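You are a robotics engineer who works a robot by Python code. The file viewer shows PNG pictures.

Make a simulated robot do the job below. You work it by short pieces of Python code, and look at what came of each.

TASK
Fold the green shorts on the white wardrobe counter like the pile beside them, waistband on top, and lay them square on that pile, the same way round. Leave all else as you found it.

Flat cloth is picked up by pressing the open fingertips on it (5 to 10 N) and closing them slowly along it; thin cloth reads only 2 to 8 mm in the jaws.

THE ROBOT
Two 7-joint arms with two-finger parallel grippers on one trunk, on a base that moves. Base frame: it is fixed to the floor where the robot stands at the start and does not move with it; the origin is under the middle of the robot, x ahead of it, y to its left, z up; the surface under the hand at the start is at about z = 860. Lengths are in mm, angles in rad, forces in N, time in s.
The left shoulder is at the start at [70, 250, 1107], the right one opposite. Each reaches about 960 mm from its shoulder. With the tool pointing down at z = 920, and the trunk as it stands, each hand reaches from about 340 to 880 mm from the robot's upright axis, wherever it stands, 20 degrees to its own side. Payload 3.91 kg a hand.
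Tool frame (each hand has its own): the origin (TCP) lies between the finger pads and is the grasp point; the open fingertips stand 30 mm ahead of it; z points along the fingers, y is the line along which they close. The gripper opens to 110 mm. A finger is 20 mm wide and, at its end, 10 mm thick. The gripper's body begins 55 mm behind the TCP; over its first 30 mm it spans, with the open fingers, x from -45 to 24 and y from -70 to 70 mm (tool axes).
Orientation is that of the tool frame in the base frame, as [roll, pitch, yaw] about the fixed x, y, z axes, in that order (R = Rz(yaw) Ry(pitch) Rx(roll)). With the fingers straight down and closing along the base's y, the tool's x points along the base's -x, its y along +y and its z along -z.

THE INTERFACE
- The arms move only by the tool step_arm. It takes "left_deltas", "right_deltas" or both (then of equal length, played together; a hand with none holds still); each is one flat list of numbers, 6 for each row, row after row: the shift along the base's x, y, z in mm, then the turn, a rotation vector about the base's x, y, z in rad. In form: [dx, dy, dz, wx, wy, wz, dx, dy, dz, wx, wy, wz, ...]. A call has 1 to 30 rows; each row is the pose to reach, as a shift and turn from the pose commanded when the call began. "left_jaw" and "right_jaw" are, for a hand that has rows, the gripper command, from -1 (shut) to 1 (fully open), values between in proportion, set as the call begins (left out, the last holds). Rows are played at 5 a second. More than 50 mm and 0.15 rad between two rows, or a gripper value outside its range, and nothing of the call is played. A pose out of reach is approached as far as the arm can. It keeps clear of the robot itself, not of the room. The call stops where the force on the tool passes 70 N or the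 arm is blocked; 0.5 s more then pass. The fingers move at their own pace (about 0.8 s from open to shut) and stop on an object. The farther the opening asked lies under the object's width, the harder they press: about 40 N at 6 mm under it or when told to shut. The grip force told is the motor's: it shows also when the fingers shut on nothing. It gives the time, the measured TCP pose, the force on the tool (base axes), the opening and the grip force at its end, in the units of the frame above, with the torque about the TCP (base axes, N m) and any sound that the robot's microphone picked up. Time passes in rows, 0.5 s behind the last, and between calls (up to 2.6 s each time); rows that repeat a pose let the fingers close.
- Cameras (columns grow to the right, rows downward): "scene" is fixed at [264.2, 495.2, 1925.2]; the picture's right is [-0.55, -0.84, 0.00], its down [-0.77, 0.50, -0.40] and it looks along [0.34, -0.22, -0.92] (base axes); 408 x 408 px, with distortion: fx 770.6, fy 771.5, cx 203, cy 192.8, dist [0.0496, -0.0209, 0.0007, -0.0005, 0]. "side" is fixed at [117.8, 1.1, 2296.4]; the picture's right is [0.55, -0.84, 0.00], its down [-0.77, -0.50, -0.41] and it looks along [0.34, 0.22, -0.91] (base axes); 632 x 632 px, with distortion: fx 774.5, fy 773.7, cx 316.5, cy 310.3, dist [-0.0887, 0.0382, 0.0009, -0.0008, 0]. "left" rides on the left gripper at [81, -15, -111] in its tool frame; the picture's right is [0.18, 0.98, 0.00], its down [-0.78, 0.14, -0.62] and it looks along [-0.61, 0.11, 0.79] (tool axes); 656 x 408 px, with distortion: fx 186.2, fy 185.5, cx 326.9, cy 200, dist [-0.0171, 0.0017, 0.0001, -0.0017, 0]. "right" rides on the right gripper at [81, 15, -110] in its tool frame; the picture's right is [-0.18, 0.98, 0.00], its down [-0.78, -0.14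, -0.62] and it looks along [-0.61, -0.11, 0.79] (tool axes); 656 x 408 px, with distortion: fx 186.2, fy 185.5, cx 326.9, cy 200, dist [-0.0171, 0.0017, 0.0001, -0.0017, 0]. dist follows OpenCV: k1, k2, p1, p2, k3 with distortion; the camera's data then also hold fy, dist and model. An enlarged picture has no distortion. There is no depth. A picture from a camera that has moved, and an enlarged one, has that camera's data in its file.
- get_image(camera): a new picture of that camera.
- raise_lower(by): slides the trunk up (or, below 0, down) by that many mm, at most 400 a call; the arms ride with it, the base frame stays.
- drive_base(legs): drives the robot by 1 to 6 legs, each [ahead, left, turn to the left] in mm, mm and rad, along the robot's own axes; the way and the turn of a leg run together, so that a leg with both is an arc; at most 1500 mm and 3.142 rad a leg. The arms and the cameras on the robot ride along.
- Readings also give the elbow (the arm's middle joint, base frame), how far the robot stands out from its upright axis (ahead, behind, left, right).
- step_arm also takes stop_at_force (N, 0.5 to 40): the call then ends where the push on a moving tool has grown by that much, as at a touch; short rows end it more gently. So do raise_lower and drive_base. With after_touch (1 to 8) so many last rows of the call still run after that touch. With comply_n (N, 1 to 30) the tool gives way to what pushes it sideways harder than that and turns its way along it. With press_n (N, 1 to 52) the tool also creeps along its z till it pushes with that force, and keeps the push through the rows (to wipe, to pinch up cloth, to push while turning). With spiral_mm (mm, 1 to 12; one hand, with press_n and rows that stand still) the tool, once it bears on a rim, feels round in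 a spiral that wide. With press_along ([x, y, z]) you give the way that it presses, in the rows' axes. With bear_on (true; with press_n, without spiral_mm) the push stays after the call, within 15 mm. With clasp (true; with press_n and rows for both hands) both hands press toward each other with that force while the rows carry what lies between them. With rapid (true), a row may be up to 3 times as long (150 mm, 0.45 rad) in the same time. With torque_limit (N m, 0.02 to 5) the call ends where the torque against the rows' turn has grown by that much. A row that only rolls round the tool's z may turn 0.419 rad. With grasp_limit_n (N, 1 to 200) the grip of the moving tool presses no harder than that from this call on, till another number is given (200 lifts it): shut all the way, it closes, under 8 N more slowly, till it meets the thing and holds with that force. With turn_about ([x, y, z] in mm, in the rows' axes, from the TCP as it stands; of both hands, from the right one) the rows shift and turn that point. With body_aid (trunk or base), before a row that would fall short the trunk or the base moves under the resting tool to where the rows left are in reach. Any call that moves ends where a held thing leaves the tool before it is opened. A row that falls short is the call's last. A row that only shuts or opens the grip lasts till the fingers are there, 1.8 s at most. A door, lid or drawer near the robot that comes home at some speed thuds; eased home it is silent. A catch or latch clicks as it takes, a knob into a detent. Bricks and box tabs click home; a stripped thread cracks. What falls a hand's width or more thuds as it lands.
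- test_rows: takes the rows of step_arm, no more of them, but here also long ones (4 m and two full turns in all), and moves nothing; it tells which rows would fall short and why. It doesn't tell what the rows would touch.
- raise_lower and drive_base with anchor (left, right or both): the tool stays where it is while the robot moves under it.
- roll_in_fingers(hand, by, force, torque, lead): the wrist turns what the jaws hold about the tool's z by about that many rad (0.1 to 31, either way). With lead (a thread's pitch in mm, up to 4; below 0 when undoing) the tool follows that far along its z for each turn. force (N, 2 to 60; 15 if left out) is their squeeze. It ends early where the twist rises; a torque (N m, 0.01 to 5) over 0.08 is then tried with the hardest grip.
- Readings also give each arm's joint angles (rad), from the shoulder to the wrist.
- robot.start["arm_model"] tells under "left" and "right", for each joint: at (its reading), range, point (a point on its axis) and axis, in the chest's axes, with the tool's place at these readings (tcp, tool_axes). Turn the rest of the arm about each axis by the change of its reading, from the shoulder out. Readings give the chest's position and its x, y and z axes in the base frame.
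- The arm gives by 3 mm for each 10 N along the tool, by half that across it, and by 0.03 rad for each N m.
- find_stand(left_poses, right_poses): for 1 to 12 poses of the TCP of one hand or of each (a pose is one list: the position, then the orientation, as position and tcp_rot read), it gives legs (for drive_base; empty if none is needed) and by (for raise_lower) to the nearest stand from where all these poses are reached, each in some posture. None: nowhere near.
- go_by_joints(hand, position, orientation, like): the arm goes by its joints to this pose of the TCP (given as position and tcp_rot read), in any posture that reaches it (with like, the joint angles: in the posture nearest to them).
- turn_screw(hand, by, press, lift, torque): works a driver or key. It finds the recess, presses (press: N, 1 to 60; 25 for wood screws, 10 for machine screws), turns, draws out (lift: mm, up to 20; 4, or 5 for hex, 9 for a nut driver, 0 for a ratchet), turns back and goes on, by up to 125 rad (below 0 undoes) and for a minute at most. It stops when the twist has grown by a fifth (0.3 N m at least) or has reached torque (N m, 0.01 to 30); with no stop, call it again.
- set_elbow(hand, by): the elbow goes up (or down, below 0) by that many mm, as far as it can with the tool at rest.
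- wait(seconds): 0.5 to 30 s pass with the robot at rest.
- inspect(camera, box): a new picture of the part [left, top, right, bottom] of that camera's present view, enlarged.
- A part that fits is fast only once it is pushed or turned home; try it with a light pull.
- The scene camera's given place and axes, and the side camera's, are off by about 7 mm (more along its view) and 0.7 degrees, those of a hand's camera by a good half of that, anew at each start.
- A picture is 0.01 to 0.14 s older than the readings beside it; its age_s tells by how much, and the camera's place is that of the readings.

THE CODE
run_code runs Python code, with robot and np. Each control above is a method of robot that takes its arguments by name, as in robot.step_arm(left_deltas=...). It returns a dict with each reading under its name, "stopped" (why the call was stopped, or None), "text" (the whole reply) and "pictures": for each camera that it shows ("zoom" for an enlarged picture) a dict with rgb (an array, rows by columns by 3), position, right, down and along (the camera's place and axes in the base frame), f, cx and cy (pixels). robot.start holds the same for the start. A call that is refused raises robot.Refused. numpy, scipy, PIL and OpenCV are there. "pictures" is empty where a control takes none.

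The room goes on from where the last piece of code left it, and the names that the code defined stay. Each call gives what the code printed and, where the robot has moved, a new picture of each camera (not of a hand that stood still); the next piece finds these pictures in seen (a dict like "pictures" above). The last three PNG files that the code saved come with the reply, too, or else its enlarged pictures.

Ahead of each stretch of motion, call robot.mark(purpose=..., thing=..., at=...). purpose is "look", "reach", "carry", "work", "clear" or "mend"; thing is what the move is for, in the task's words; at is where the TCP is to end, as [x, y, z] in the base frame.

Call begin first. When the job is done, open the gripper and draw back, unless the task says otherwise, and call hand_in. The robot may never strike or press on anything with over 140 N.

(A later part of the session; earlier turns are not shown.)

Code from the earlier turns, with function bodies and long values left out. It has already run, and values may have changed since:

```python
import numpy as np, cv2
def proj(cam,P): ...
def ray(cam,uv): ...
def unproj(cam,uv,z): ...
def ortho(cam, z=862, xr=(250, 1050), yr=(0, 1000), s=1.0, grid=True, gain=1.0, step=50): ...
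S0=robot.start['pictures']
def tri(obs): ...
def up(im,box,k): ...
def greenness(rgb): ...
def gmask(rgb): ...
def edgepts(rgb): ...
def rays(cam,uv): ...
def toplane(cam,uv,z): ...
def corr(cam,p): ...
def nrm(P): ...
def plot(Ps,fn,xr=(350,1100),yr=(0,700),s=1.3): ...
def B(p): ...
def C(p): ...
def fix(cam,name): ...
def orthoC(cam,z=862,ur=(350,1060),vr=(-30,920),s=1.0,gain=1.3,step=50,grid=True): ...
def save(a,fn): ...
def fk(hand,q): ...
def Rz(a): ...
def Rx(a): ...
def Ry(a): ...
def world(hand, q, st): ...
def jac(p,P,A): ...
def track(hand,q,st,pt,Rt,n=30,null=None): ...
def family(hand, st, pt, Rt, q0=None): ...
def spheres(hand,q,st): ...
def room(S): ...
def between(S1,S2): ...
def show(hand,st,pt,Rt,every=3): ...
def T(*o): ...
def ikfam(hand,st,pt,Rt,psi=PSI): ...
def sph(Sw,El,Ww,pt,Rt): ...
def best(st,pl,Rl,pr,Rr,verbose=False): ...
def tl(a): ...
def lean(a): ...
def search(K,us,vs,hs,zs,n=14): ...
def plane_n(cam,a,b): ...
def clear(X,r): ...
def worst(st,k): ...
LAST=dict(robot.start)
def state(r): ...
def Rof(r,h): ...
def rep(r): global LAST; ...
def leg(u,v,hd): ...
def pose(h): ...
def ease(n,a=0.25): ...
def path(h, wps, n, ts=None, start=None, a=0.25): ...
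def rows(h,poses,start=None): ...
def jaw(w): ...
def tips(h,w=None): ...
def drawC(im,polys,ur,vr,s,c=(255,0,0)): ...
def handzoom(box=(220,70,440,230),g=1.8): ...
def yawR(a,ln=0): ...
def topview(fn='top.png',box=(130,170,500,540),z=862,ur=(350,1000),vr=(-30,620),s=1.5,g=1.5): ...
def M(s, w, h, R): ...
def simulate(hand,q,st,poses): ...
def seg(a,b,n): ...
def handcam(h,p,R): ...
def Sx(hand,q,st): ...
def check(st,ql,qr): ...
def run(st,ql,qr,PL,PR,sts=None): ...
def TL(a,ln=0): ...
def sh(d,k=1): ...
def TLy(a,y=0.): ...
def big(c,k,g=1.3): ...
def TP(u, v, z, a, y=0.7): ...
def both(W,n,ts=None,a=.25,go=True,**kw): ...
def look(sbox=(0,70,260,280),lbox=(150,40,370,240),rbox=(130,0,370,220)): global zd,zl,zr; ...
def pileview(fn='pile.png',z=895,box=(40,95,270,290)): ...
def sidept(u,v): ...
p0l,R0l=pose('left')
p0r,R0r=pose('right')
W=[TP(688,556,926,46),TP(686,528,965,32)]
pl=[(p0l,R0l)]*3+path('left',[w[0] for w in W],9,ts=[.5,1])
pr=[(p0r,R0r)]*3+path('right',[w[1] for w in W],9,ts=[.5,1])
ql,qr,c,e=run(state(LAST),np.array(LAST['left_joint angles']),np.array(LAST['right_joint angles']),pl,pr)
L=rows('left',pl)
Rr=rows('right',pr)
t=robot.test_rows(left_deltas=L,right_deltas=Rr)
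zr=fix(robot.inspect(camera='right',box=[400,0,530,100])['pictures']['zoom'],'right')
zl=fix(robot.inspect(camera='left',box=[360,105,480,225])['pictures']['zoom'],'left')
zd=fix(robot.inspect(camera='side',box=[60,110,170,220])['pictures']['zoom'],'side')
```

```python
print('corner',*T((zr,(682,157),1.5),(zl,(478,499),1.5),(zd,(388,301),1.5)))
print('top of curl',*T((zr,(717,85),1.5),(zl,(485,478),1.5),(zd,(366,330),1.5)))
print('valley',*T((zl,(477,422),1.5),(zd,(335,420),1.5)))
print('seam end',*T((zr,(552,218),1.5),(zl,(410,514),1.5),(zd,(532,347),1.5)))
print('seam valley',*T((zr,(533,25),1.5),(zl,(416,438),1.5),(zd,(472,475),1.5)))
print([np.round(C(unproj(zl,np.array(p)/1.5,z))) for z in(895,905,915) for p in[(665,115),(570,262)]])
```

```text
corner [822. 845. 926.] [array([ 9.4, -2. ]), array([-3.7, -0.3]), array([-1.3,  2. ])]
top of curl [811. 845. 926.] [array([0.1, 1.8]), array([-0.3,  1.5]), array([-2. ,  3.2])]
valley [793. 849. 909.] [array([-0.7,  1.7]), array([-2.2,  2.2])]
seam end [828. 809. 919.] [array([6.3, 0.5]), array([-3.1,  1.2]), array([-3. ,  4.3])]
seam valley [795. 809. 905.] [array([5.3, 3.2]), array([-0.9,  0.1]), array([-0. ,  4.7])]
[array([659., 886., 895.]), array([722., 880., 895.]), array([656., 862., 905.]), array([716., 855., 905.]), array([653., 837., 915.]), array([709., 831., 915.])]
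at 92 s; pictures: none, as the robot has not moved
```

```python
def tipsR(u,v,z,R): return (np.array([u,v,z],float)-30*R[:,2],R)
Rp=TL(35,5)
pl=path('left',[([600,505,1030],TL(20,6)),([560,500,1045],TL(8,8))],16,ts=[.5,1])
pr=path('right',[tipsR(872,690,985,TL(33,3)),tipsR(816,833,945,Rp)],16,ts=[.5,1])
ql,qr,c,e=run(state(LAST),np.array(LAST['left_joint angles']),np.array(LAST['right_joint angles']),pl,pr); print('wall ctr rack obj between jl jr',np.round(c),round(e,1),np.round(world('left',ql,state(LAST))[2][3]),np.round(ql,2),np.round(qr,2))
_,_,c2,e2=run(state(LAST),ql,qr,[pl[-1]]*3,seg(pr[-1],tipsR(816,833,890,Rp),3)); print(np.round(c2),e2)
L=rows('left',pl); Rr=rows('right',pr); t=robot.test_rows(left_deltas=L,right_deltas=Rr); print(t['text'])
```

```text
wall ctr rack obj between jl jr [ 29. 203. 119. 141.  64.  14.  49.] 0.3 [ 343.  790. 1254.] [ 1.37  0.13 -1.67  1.91  1.16 -1.58  1.09] [ 1.2   0.11 -1.35  0.74  1.29 -0.8   1.26]
[ 29. 153. 289. 326.  48.  43.  32.] 0.008548921023181996
every row is in reach
at 92 s; pictures: scene, side
```

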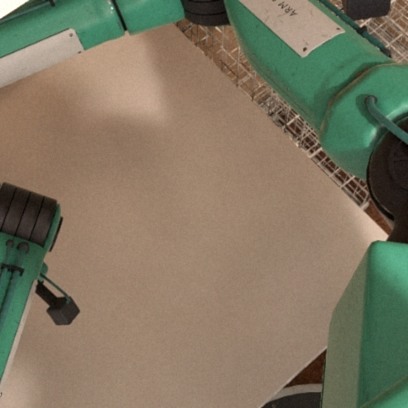

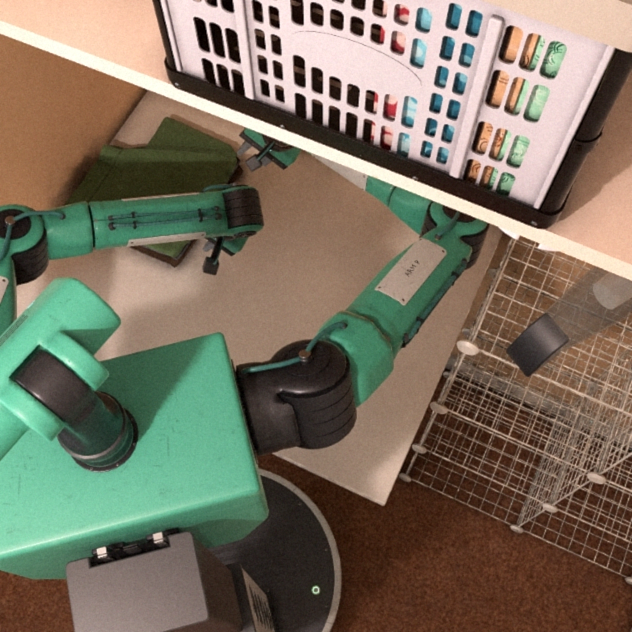

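```python
robot.mark(purpose='work',thing='green shorts',at=B(tipsR(816,833,897,Rp)[0]).tolist())
r=robot.step_arm(left_deltas=L,right_deltas=Rr,left_jaw=1,right_jaw=jaw(2)); rep(r)
if r['stopped'] is None:
    r=robot.step_arm(right_deltas=rows('right',seg(pose('right'),tipsR(819,832,888,Rp),10)),stop_at_force=4); rep(r)
look((40,100,260,290),(260,30,560,260),(200,40,460,230))
```

```text
t 96.6 stopped None stand [1.80125e+02 2.80688e+02 7.15000e-01 1.33080e+03]
left tcp [ 559.6  500.7 1045.6] z [ 0.14  0.15 -0.98] y [-0.02  0.99  0.14] F [-0.2 -0.3  0.1] w 110.0 g 0.1 
    elbow [ 344.  790. 1260.] q [ 1.4   0.12 -1.68  1.92  1.17 -1.58  1.12]
right tcp [814.  816.7 969.4] z [ 0.07  0.57 -0.82] y [-0.05  0.82  0.57] F [0.1 0.1 0.1] w 0.0 g 1.8 
    elbow [ 695.  352. 1188.] q [ 1.19  0.13 -1.33  0.77  1.26 -0.82  1.27]
t 99.2 stopped stopped in row 9 (right hand): the force on the tool changed by as much as was asked; the commanded pose now lies on the row's line, as far along as the tool got stand [1.79790e+02 2.80428e+02 7.15000e-01 1.33070e+03]
left tcp [ 559.5  500.7 1045.5] z [ 0.14  0.15 -0.98] y [-0.02  0.99  0.14] F [-0.2 -0.4  0.3] w 110.0 g 0.2 
    elbow [ 344.  790. 1259.] q [ 1.4   0.12 -1.68  1.92  1.17 -1.58  1.11]
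right tcp [816.2 814.7 928.9] z [ 0.07  0.57 -0.82] y [-0.04  0.82  0.57] F [-0.3  0.4  2.8] w 0.0 g 2.1 
    elbow [ 680.  362. 1173.] q [ 1.15  0.09 -1.34  0.67  1.3  -0.75  1.2 ]
at 99 s; pictures: scene, right, left, side, side.png, left.png, right.png
```

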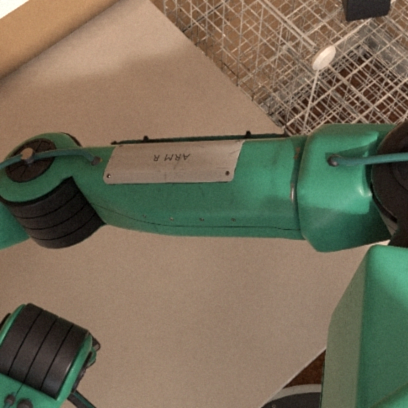

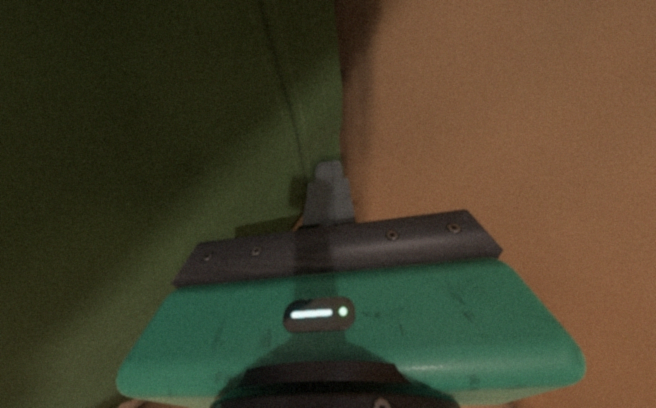

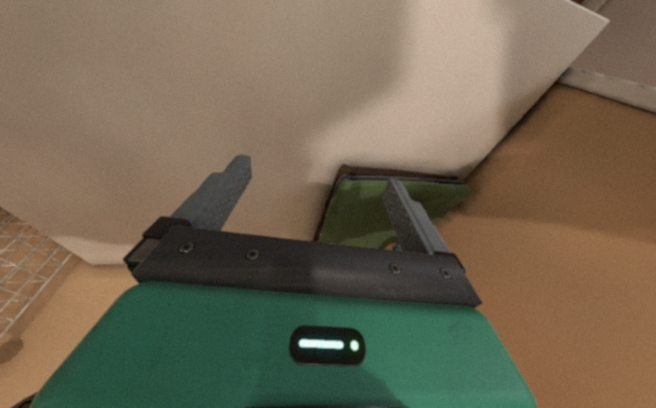

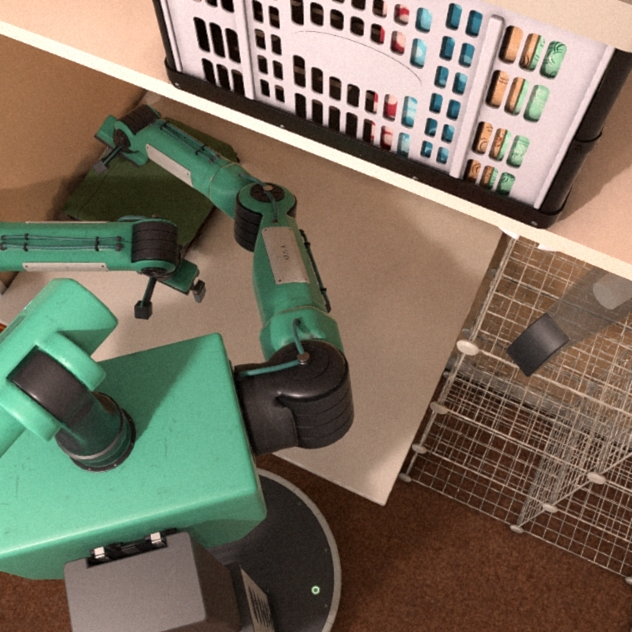

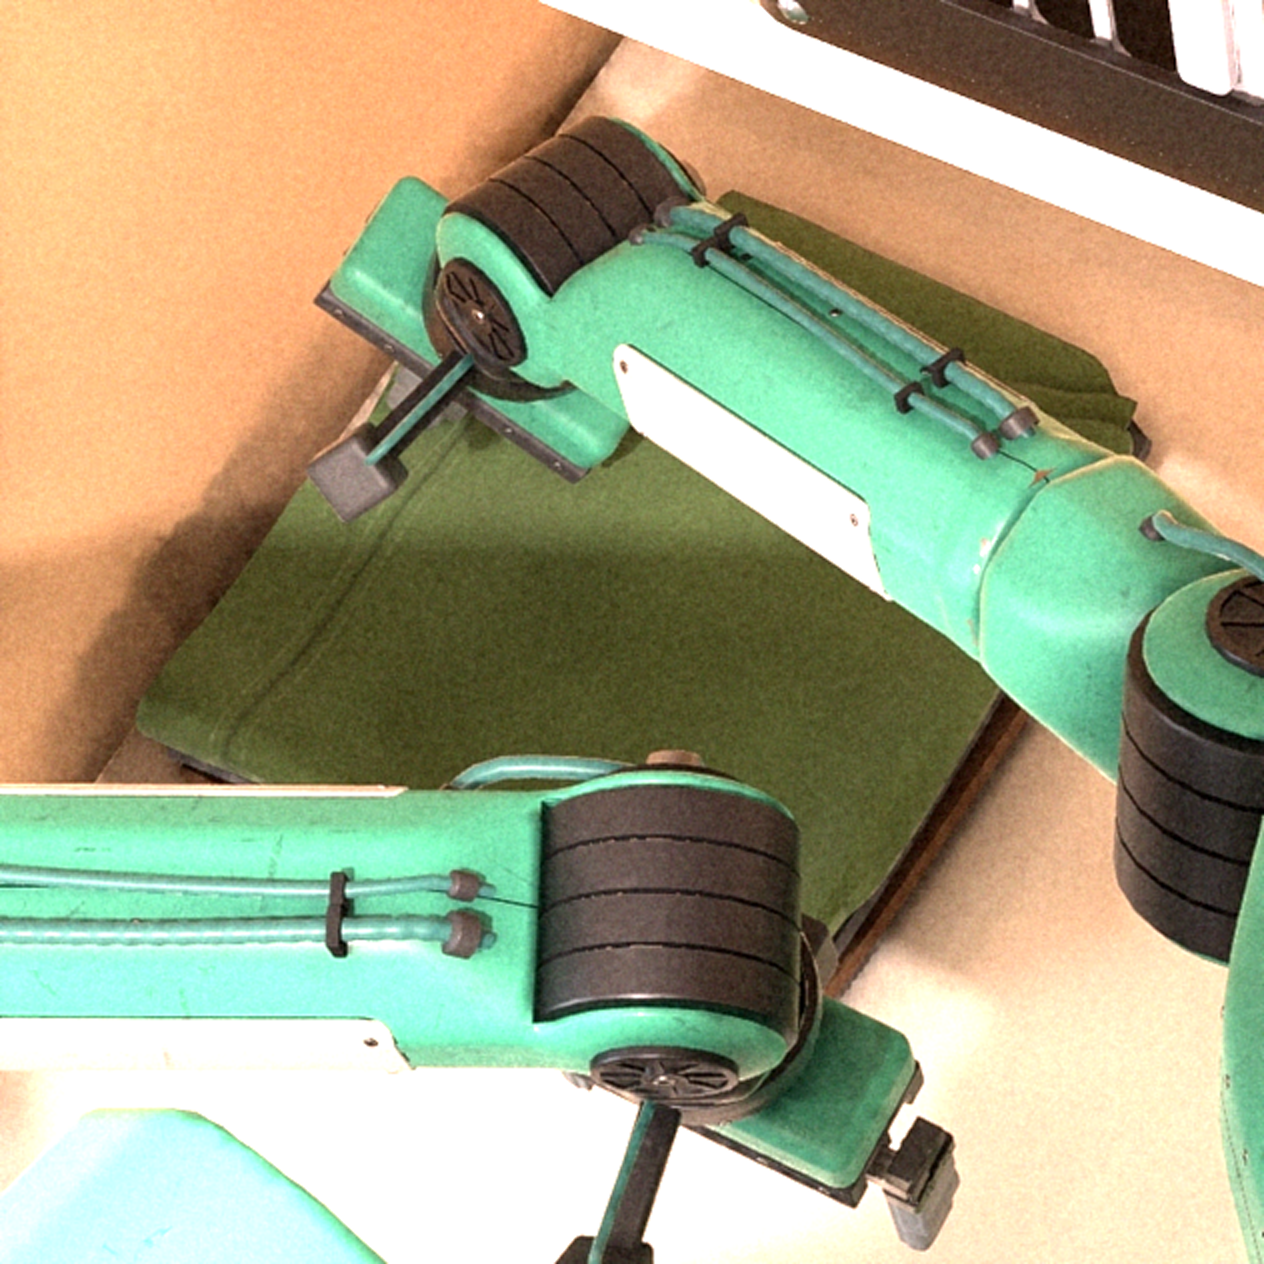

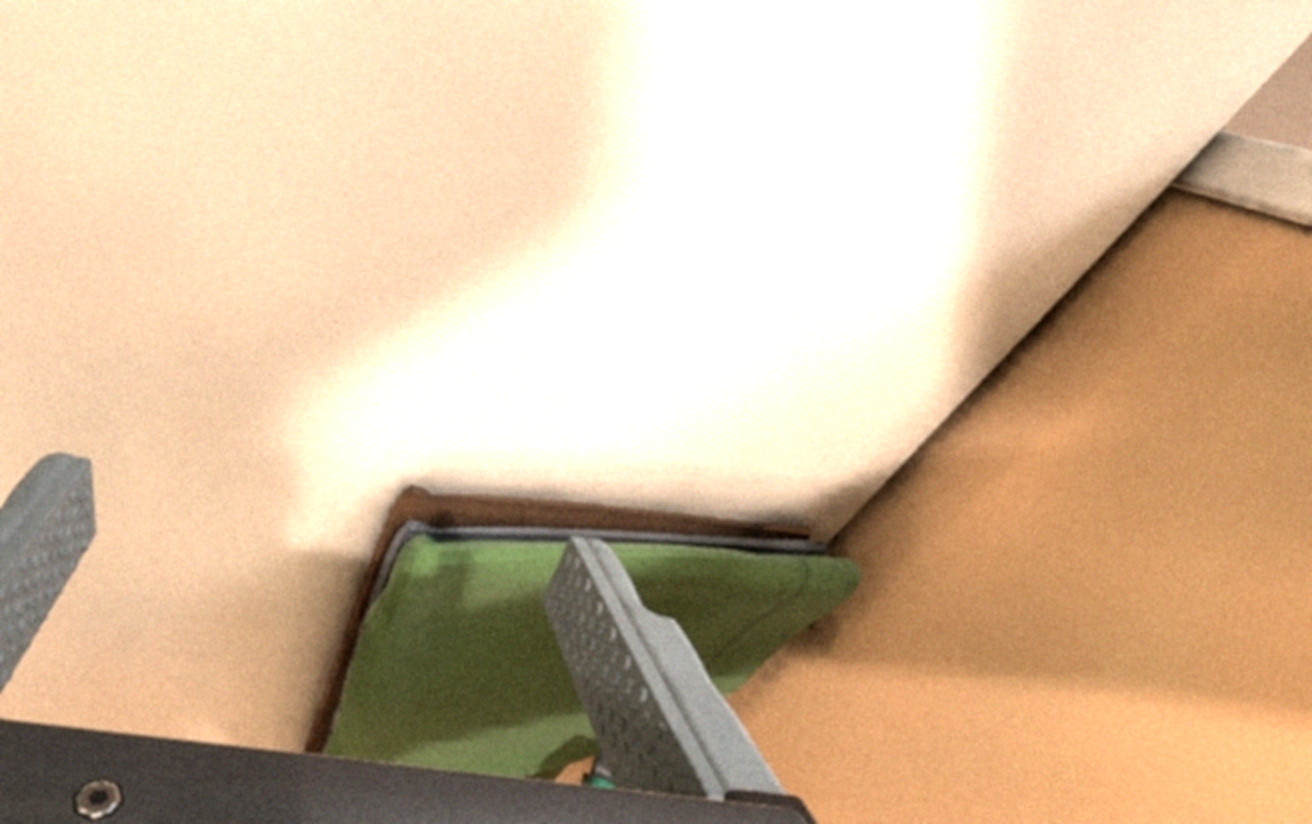

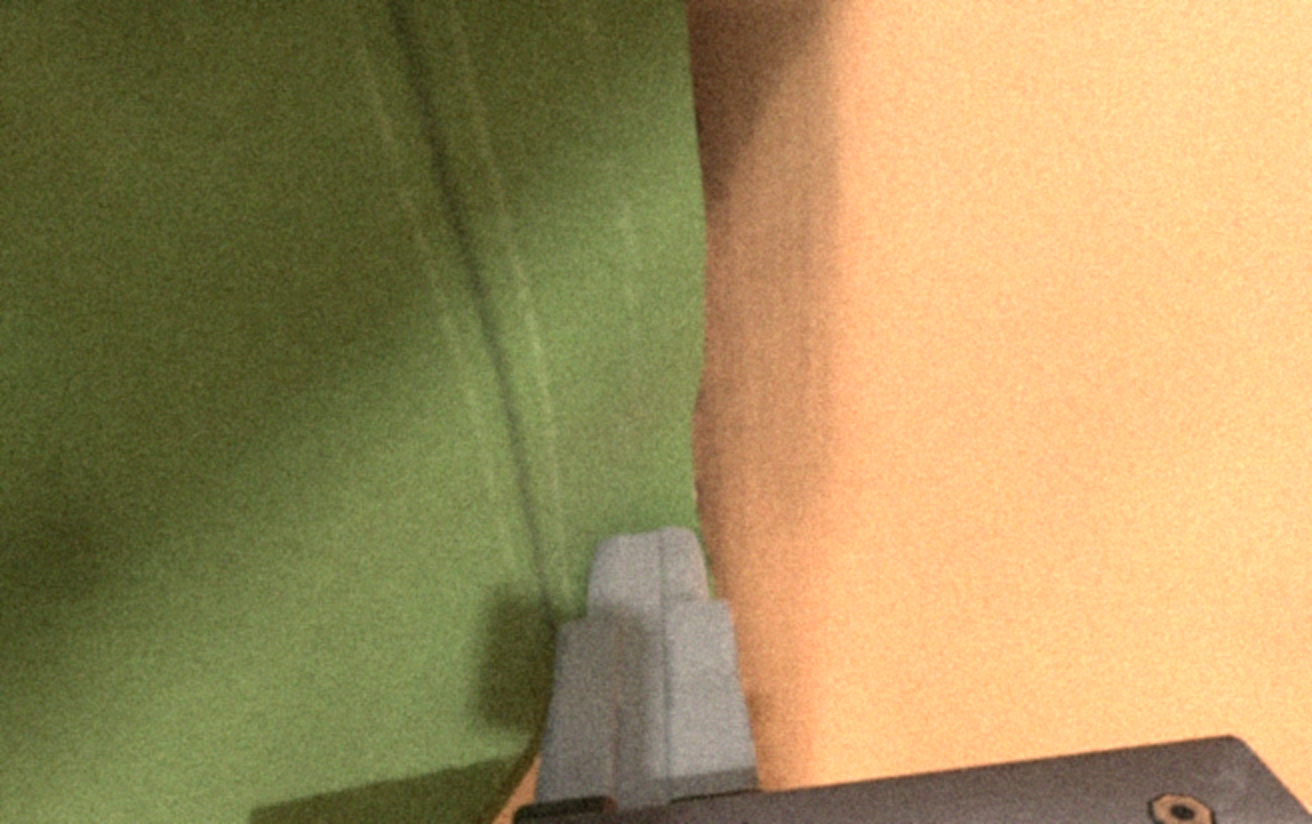

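```python
robot.mark(purpose='clear',thing='green shorts',at=B([830,420,1040]).tolist())
pr=path('right',[tipsR(818,822,945,Rp),tipsR(822,720,990,TL(30,5))],8,ts=[.35,1],a=.3)
r=robot.step_arm(right_deltas=rows('right',pr)); rep(r)
pr=path('right',[([835,400,1040],TL(8,5))],12,a=.3)
ql,qr,c,e=run(state(LAST),np.array(LAST['left_joint angles']),np.array(LAST['right_joint angles']),[pose('left')]*12,pr); print('wall ctr rack obj between jl jr',np.round(c),round(e,1))
Rr=rows('right',pr); t=robot.test_rows(right_deltas=Rr); print(t['text'])
if t['text'].startswith('every') and c[2:5].min()>25:
    r=robot.step_arm(right_deltas=Rr,right_jaw=1); rep(r)
look((40,100,260,290),(300,120,500,260),(340,0,560,160)); pileview(z=902)
```

```text
t 101.8 stopped None stand [1.80395e+02 2.79645e+02 7.15000e-01 1.33060e+03]
left tcp [ 559.9  500.2 1045.6] z [ 0.14  0.15 -0.98] y [-0.02  0.99  0.14] F [-0.6 -0.5  0.3] w 110.0 g 0.1 
    elbow [ 344.  790. 1260.] q [ 1.4   0.12 -1.68  1.92  1.17 -1.58  1.11]
right tcp [ 819.2  704.8 1015. ] z [ 0.07  0.5  -0.86] y [-0.05  0.87  0.5 ] F [0.  0.1 0.2] w 0.0 g 2.1 
    elbow [ 760.  240. 1211.] q [ 1.23  0.46 -1.39  1.28  1.22 -0.97  1.5 ]
wall ctr rack obj between jl jr [ 29. 254. 152. 119. 117.  43.  67.] 0.3
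every row is in reach
t 104.7 stopped None stand [1.80355e+02 2.78541e+02 7.15000e-01 1.33160e+03]
left tcp [ 560.   500.1 1045.5] z [ 0.14  0.15 -0.98] y [-0.02  0.99  0.15] F [-0.5 -0.3  0.1] w 110.0 g 0.0 
    elbow [ 343.  790. 1260.] q [ 1.4   0.12 -1.68  1.91  1.17 -1.58  1.11]
right tcp [ 835.1  400.3 1040.6] z [ 0.09  0.14 -0.99] y [-0.01  0.99  0.14] F [-0.1  0.   0. ] w 110.0 g 0.1 
    elbow [ 766.    7. 1268.] q [ 1.25  1.07 -1.42  1.85  1.3  -1.33  1.51]
at 105 s; pictures: scene, right, side, left.png, right.png, pile.png
```

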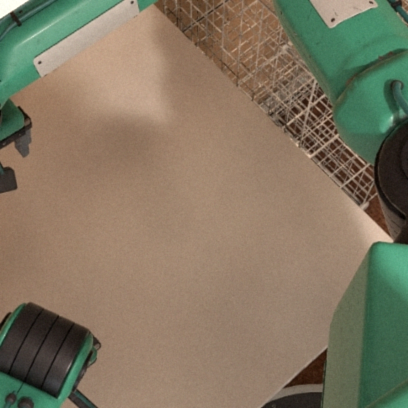

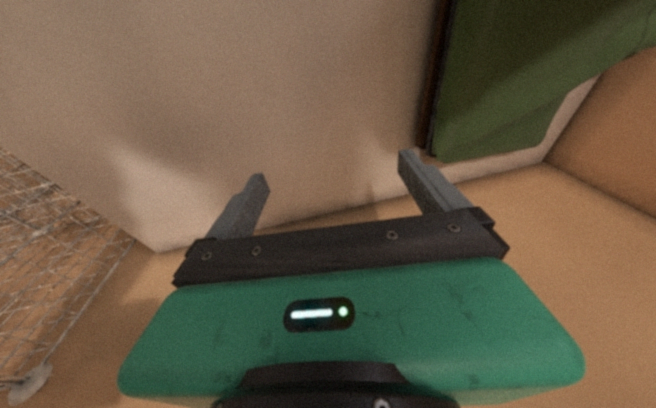

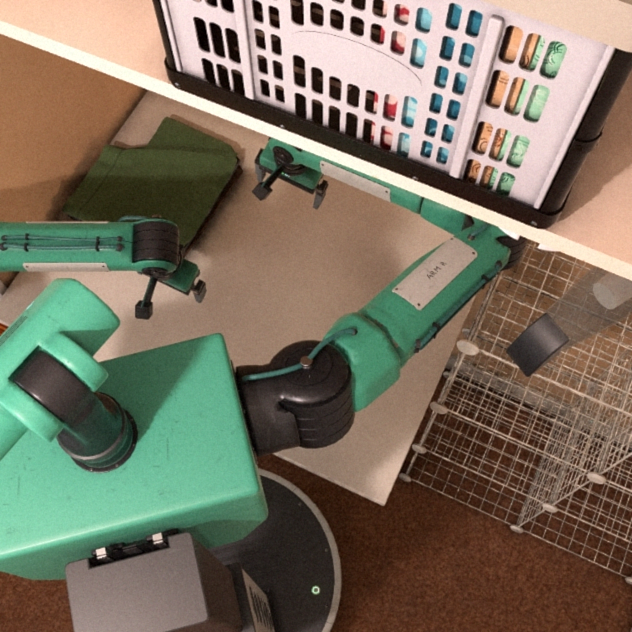

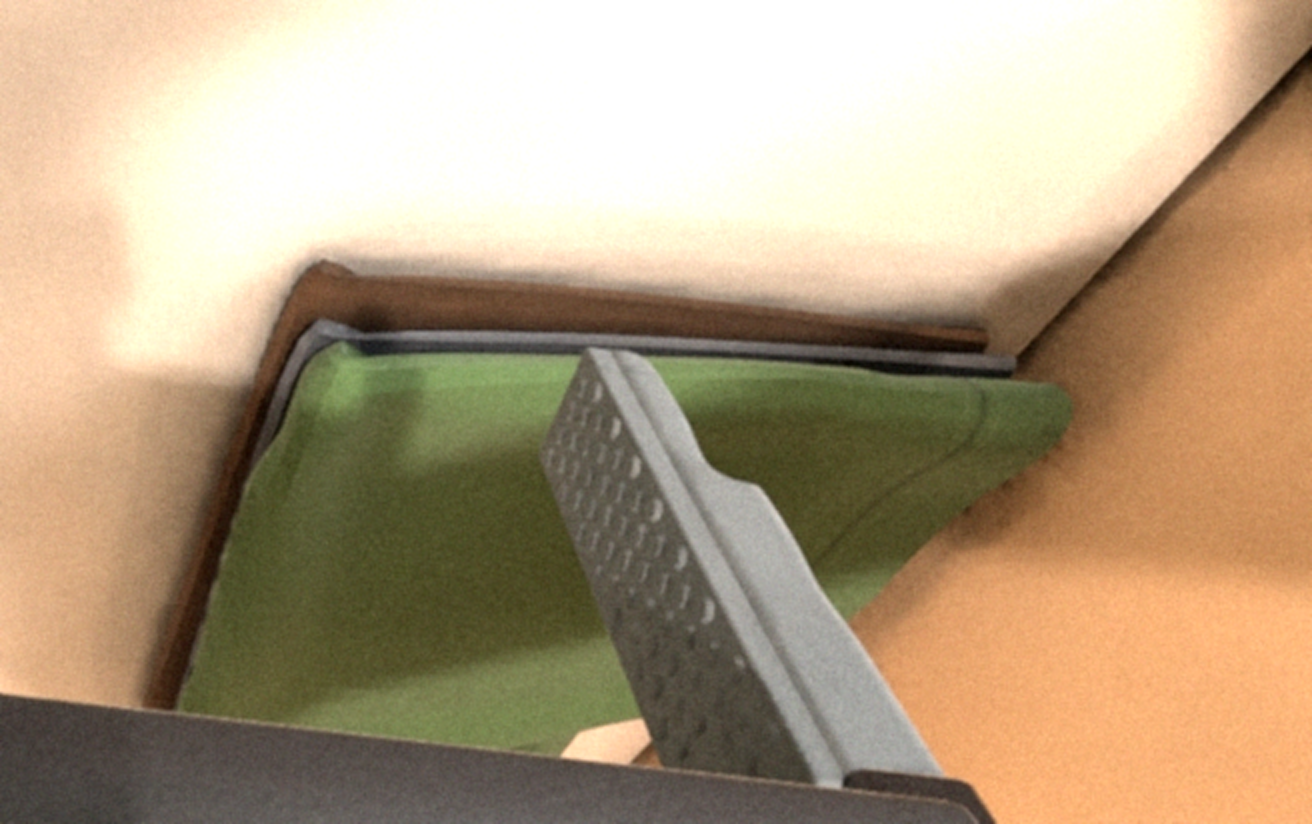

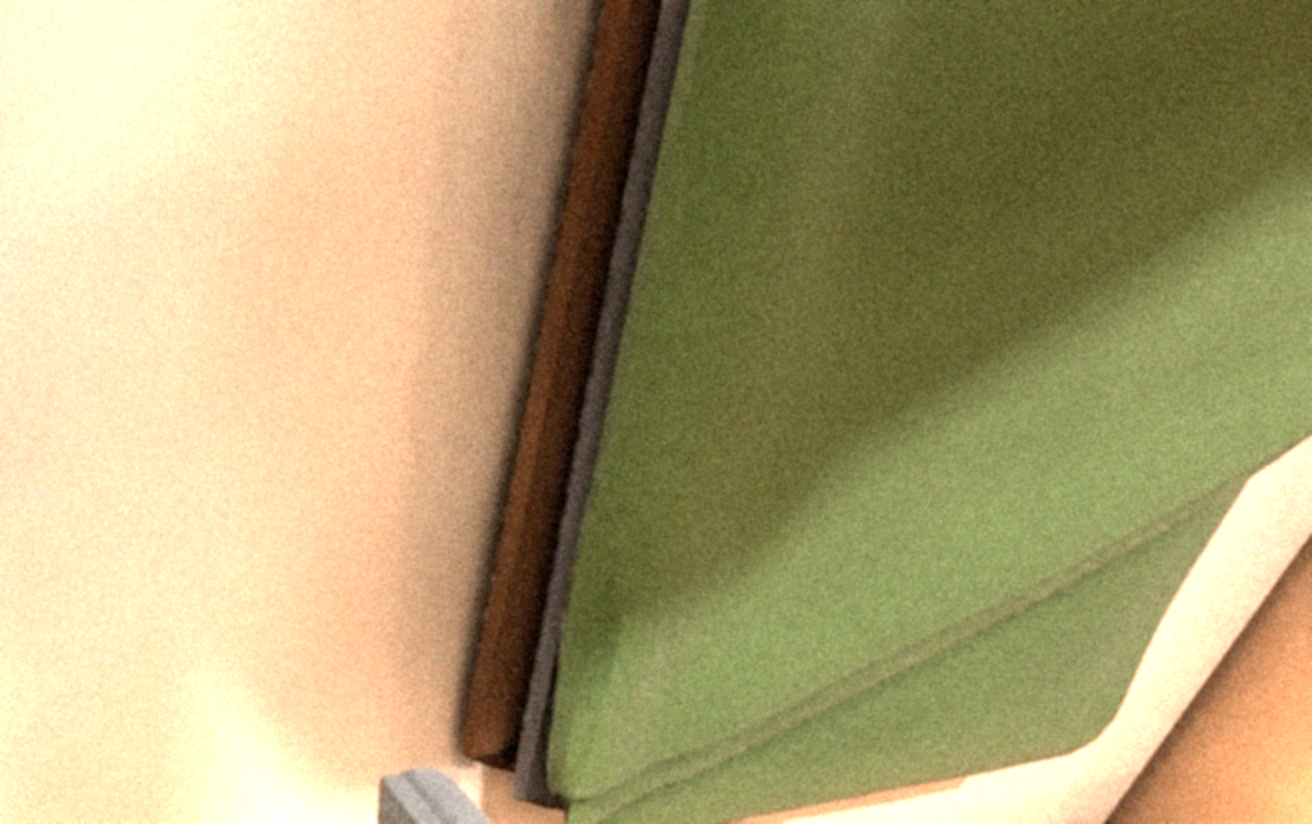

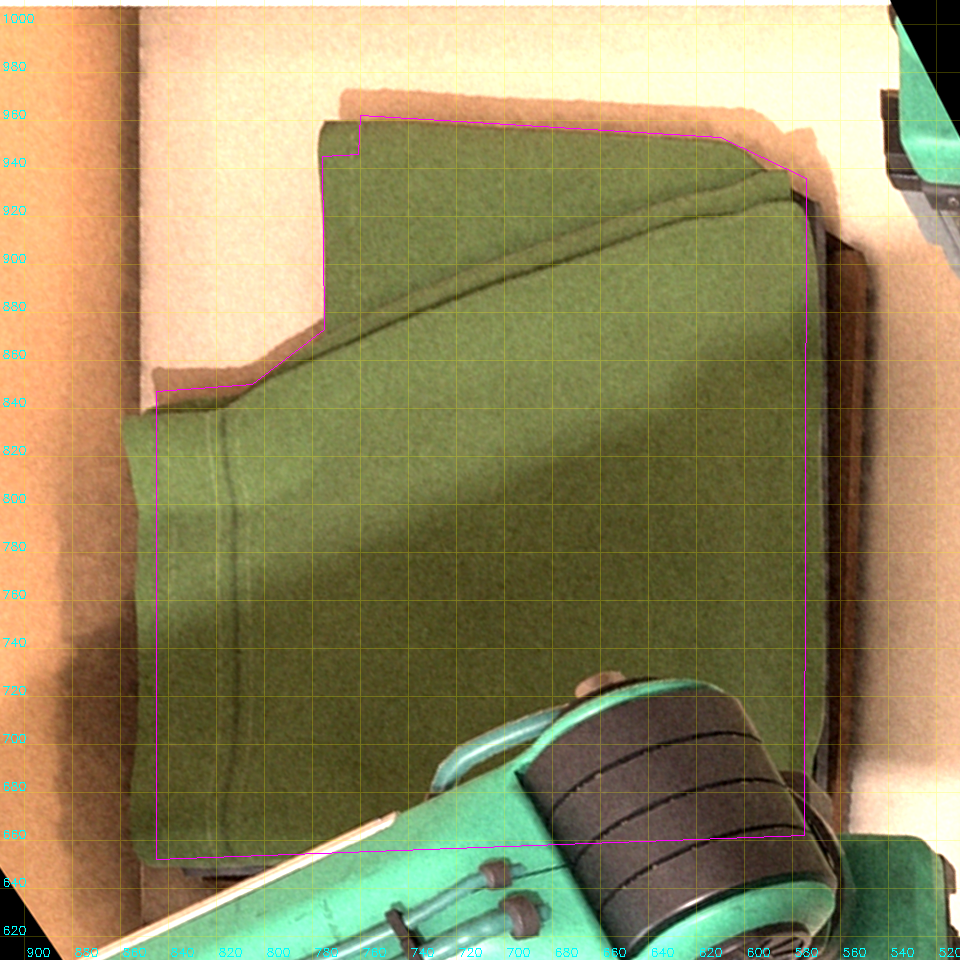

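```python
now=robot.get_image(camera='side')['pictures']['side']['rgb']
d=np.abs(cv2.GaussianBlur(now.astype(np.float32),(0,0),1.2)-cv2.GaussianBlur(S0['side']['rgb'].astype(np.float32),(0,0),1.2)).max(2)
save(np.hstack([now,np.repeat(np.clip(d*4,0,255).astype(np.uint8)[...,None],3,2)]),'diff.png')
zr=robot.inspect(camera='right',box=[520,0,656,110])['pictures']['zoom']; save(big(zr,1.5,2.3),'right.png')
zd=robot.inspect(camera='side',box=[50,100,255,285])['pictures']['zoom']; save(big(zd,1.5,2.0),'side.png')
```

```text
at 105 s; pictures: diff.png, right.png, side.png
```

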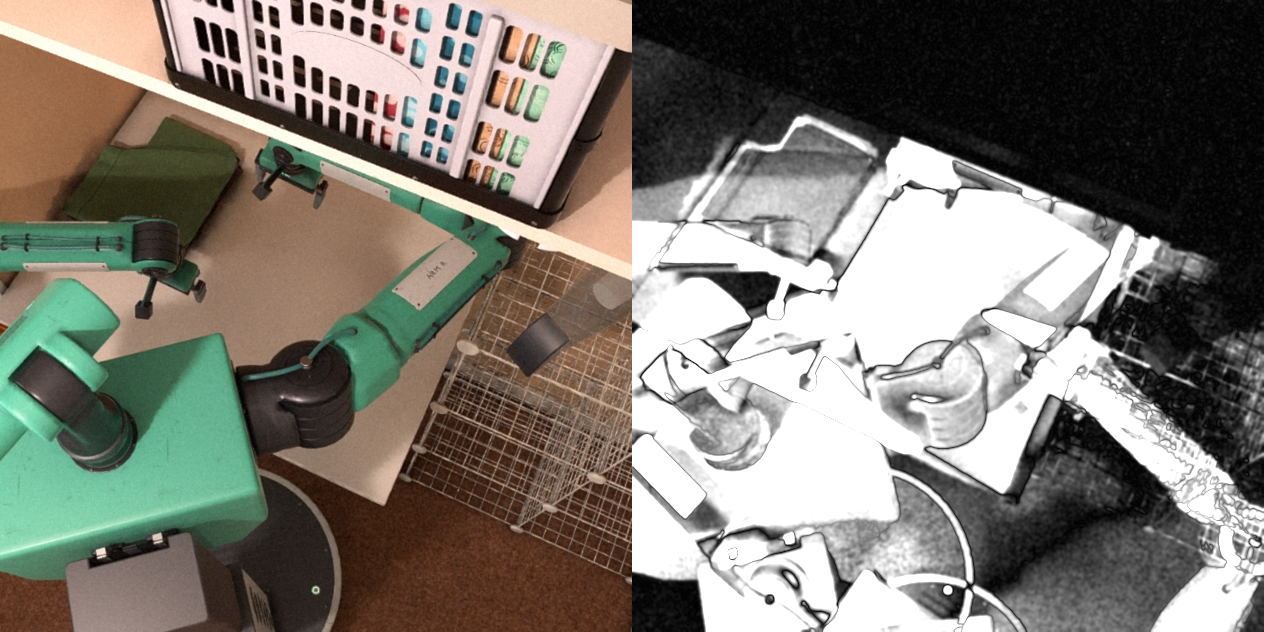

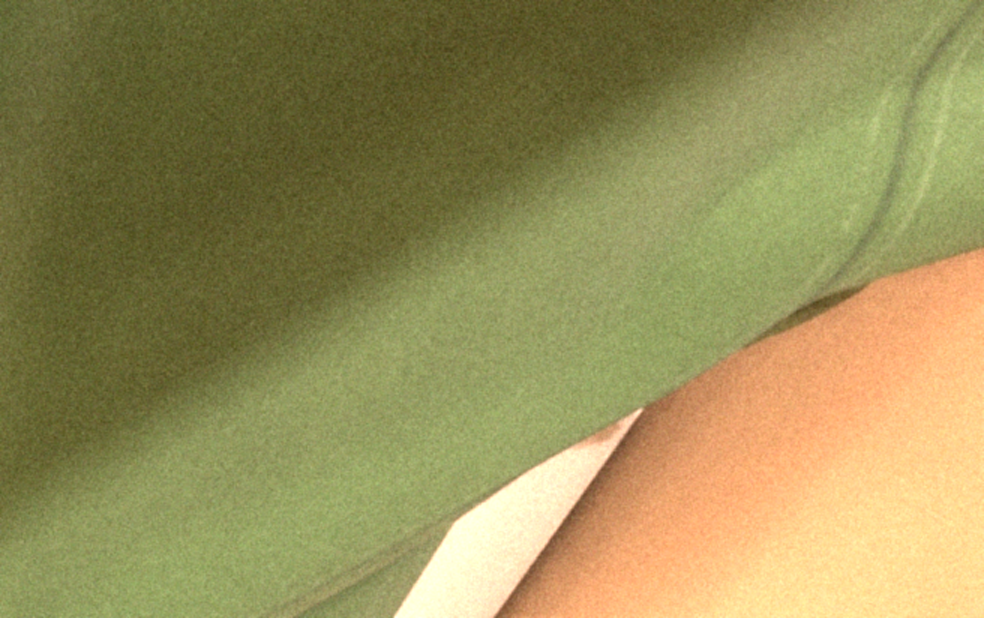

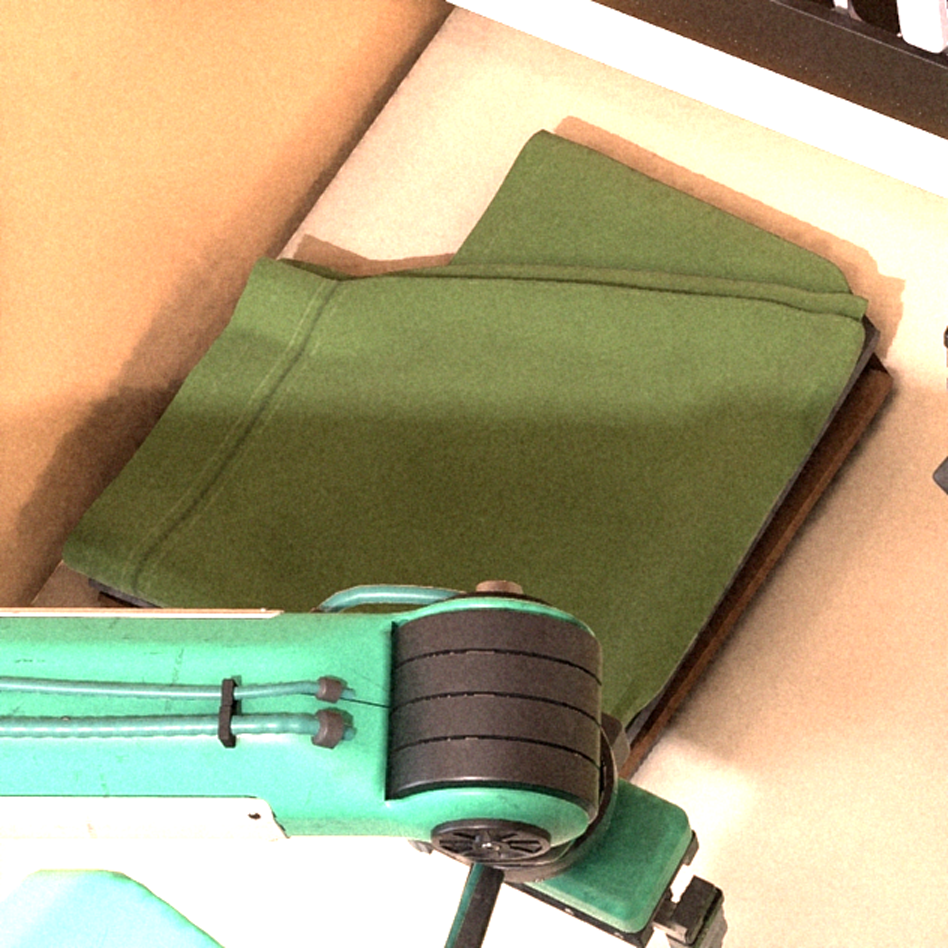

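Request:
hand_in()

```text
Handed in.
```

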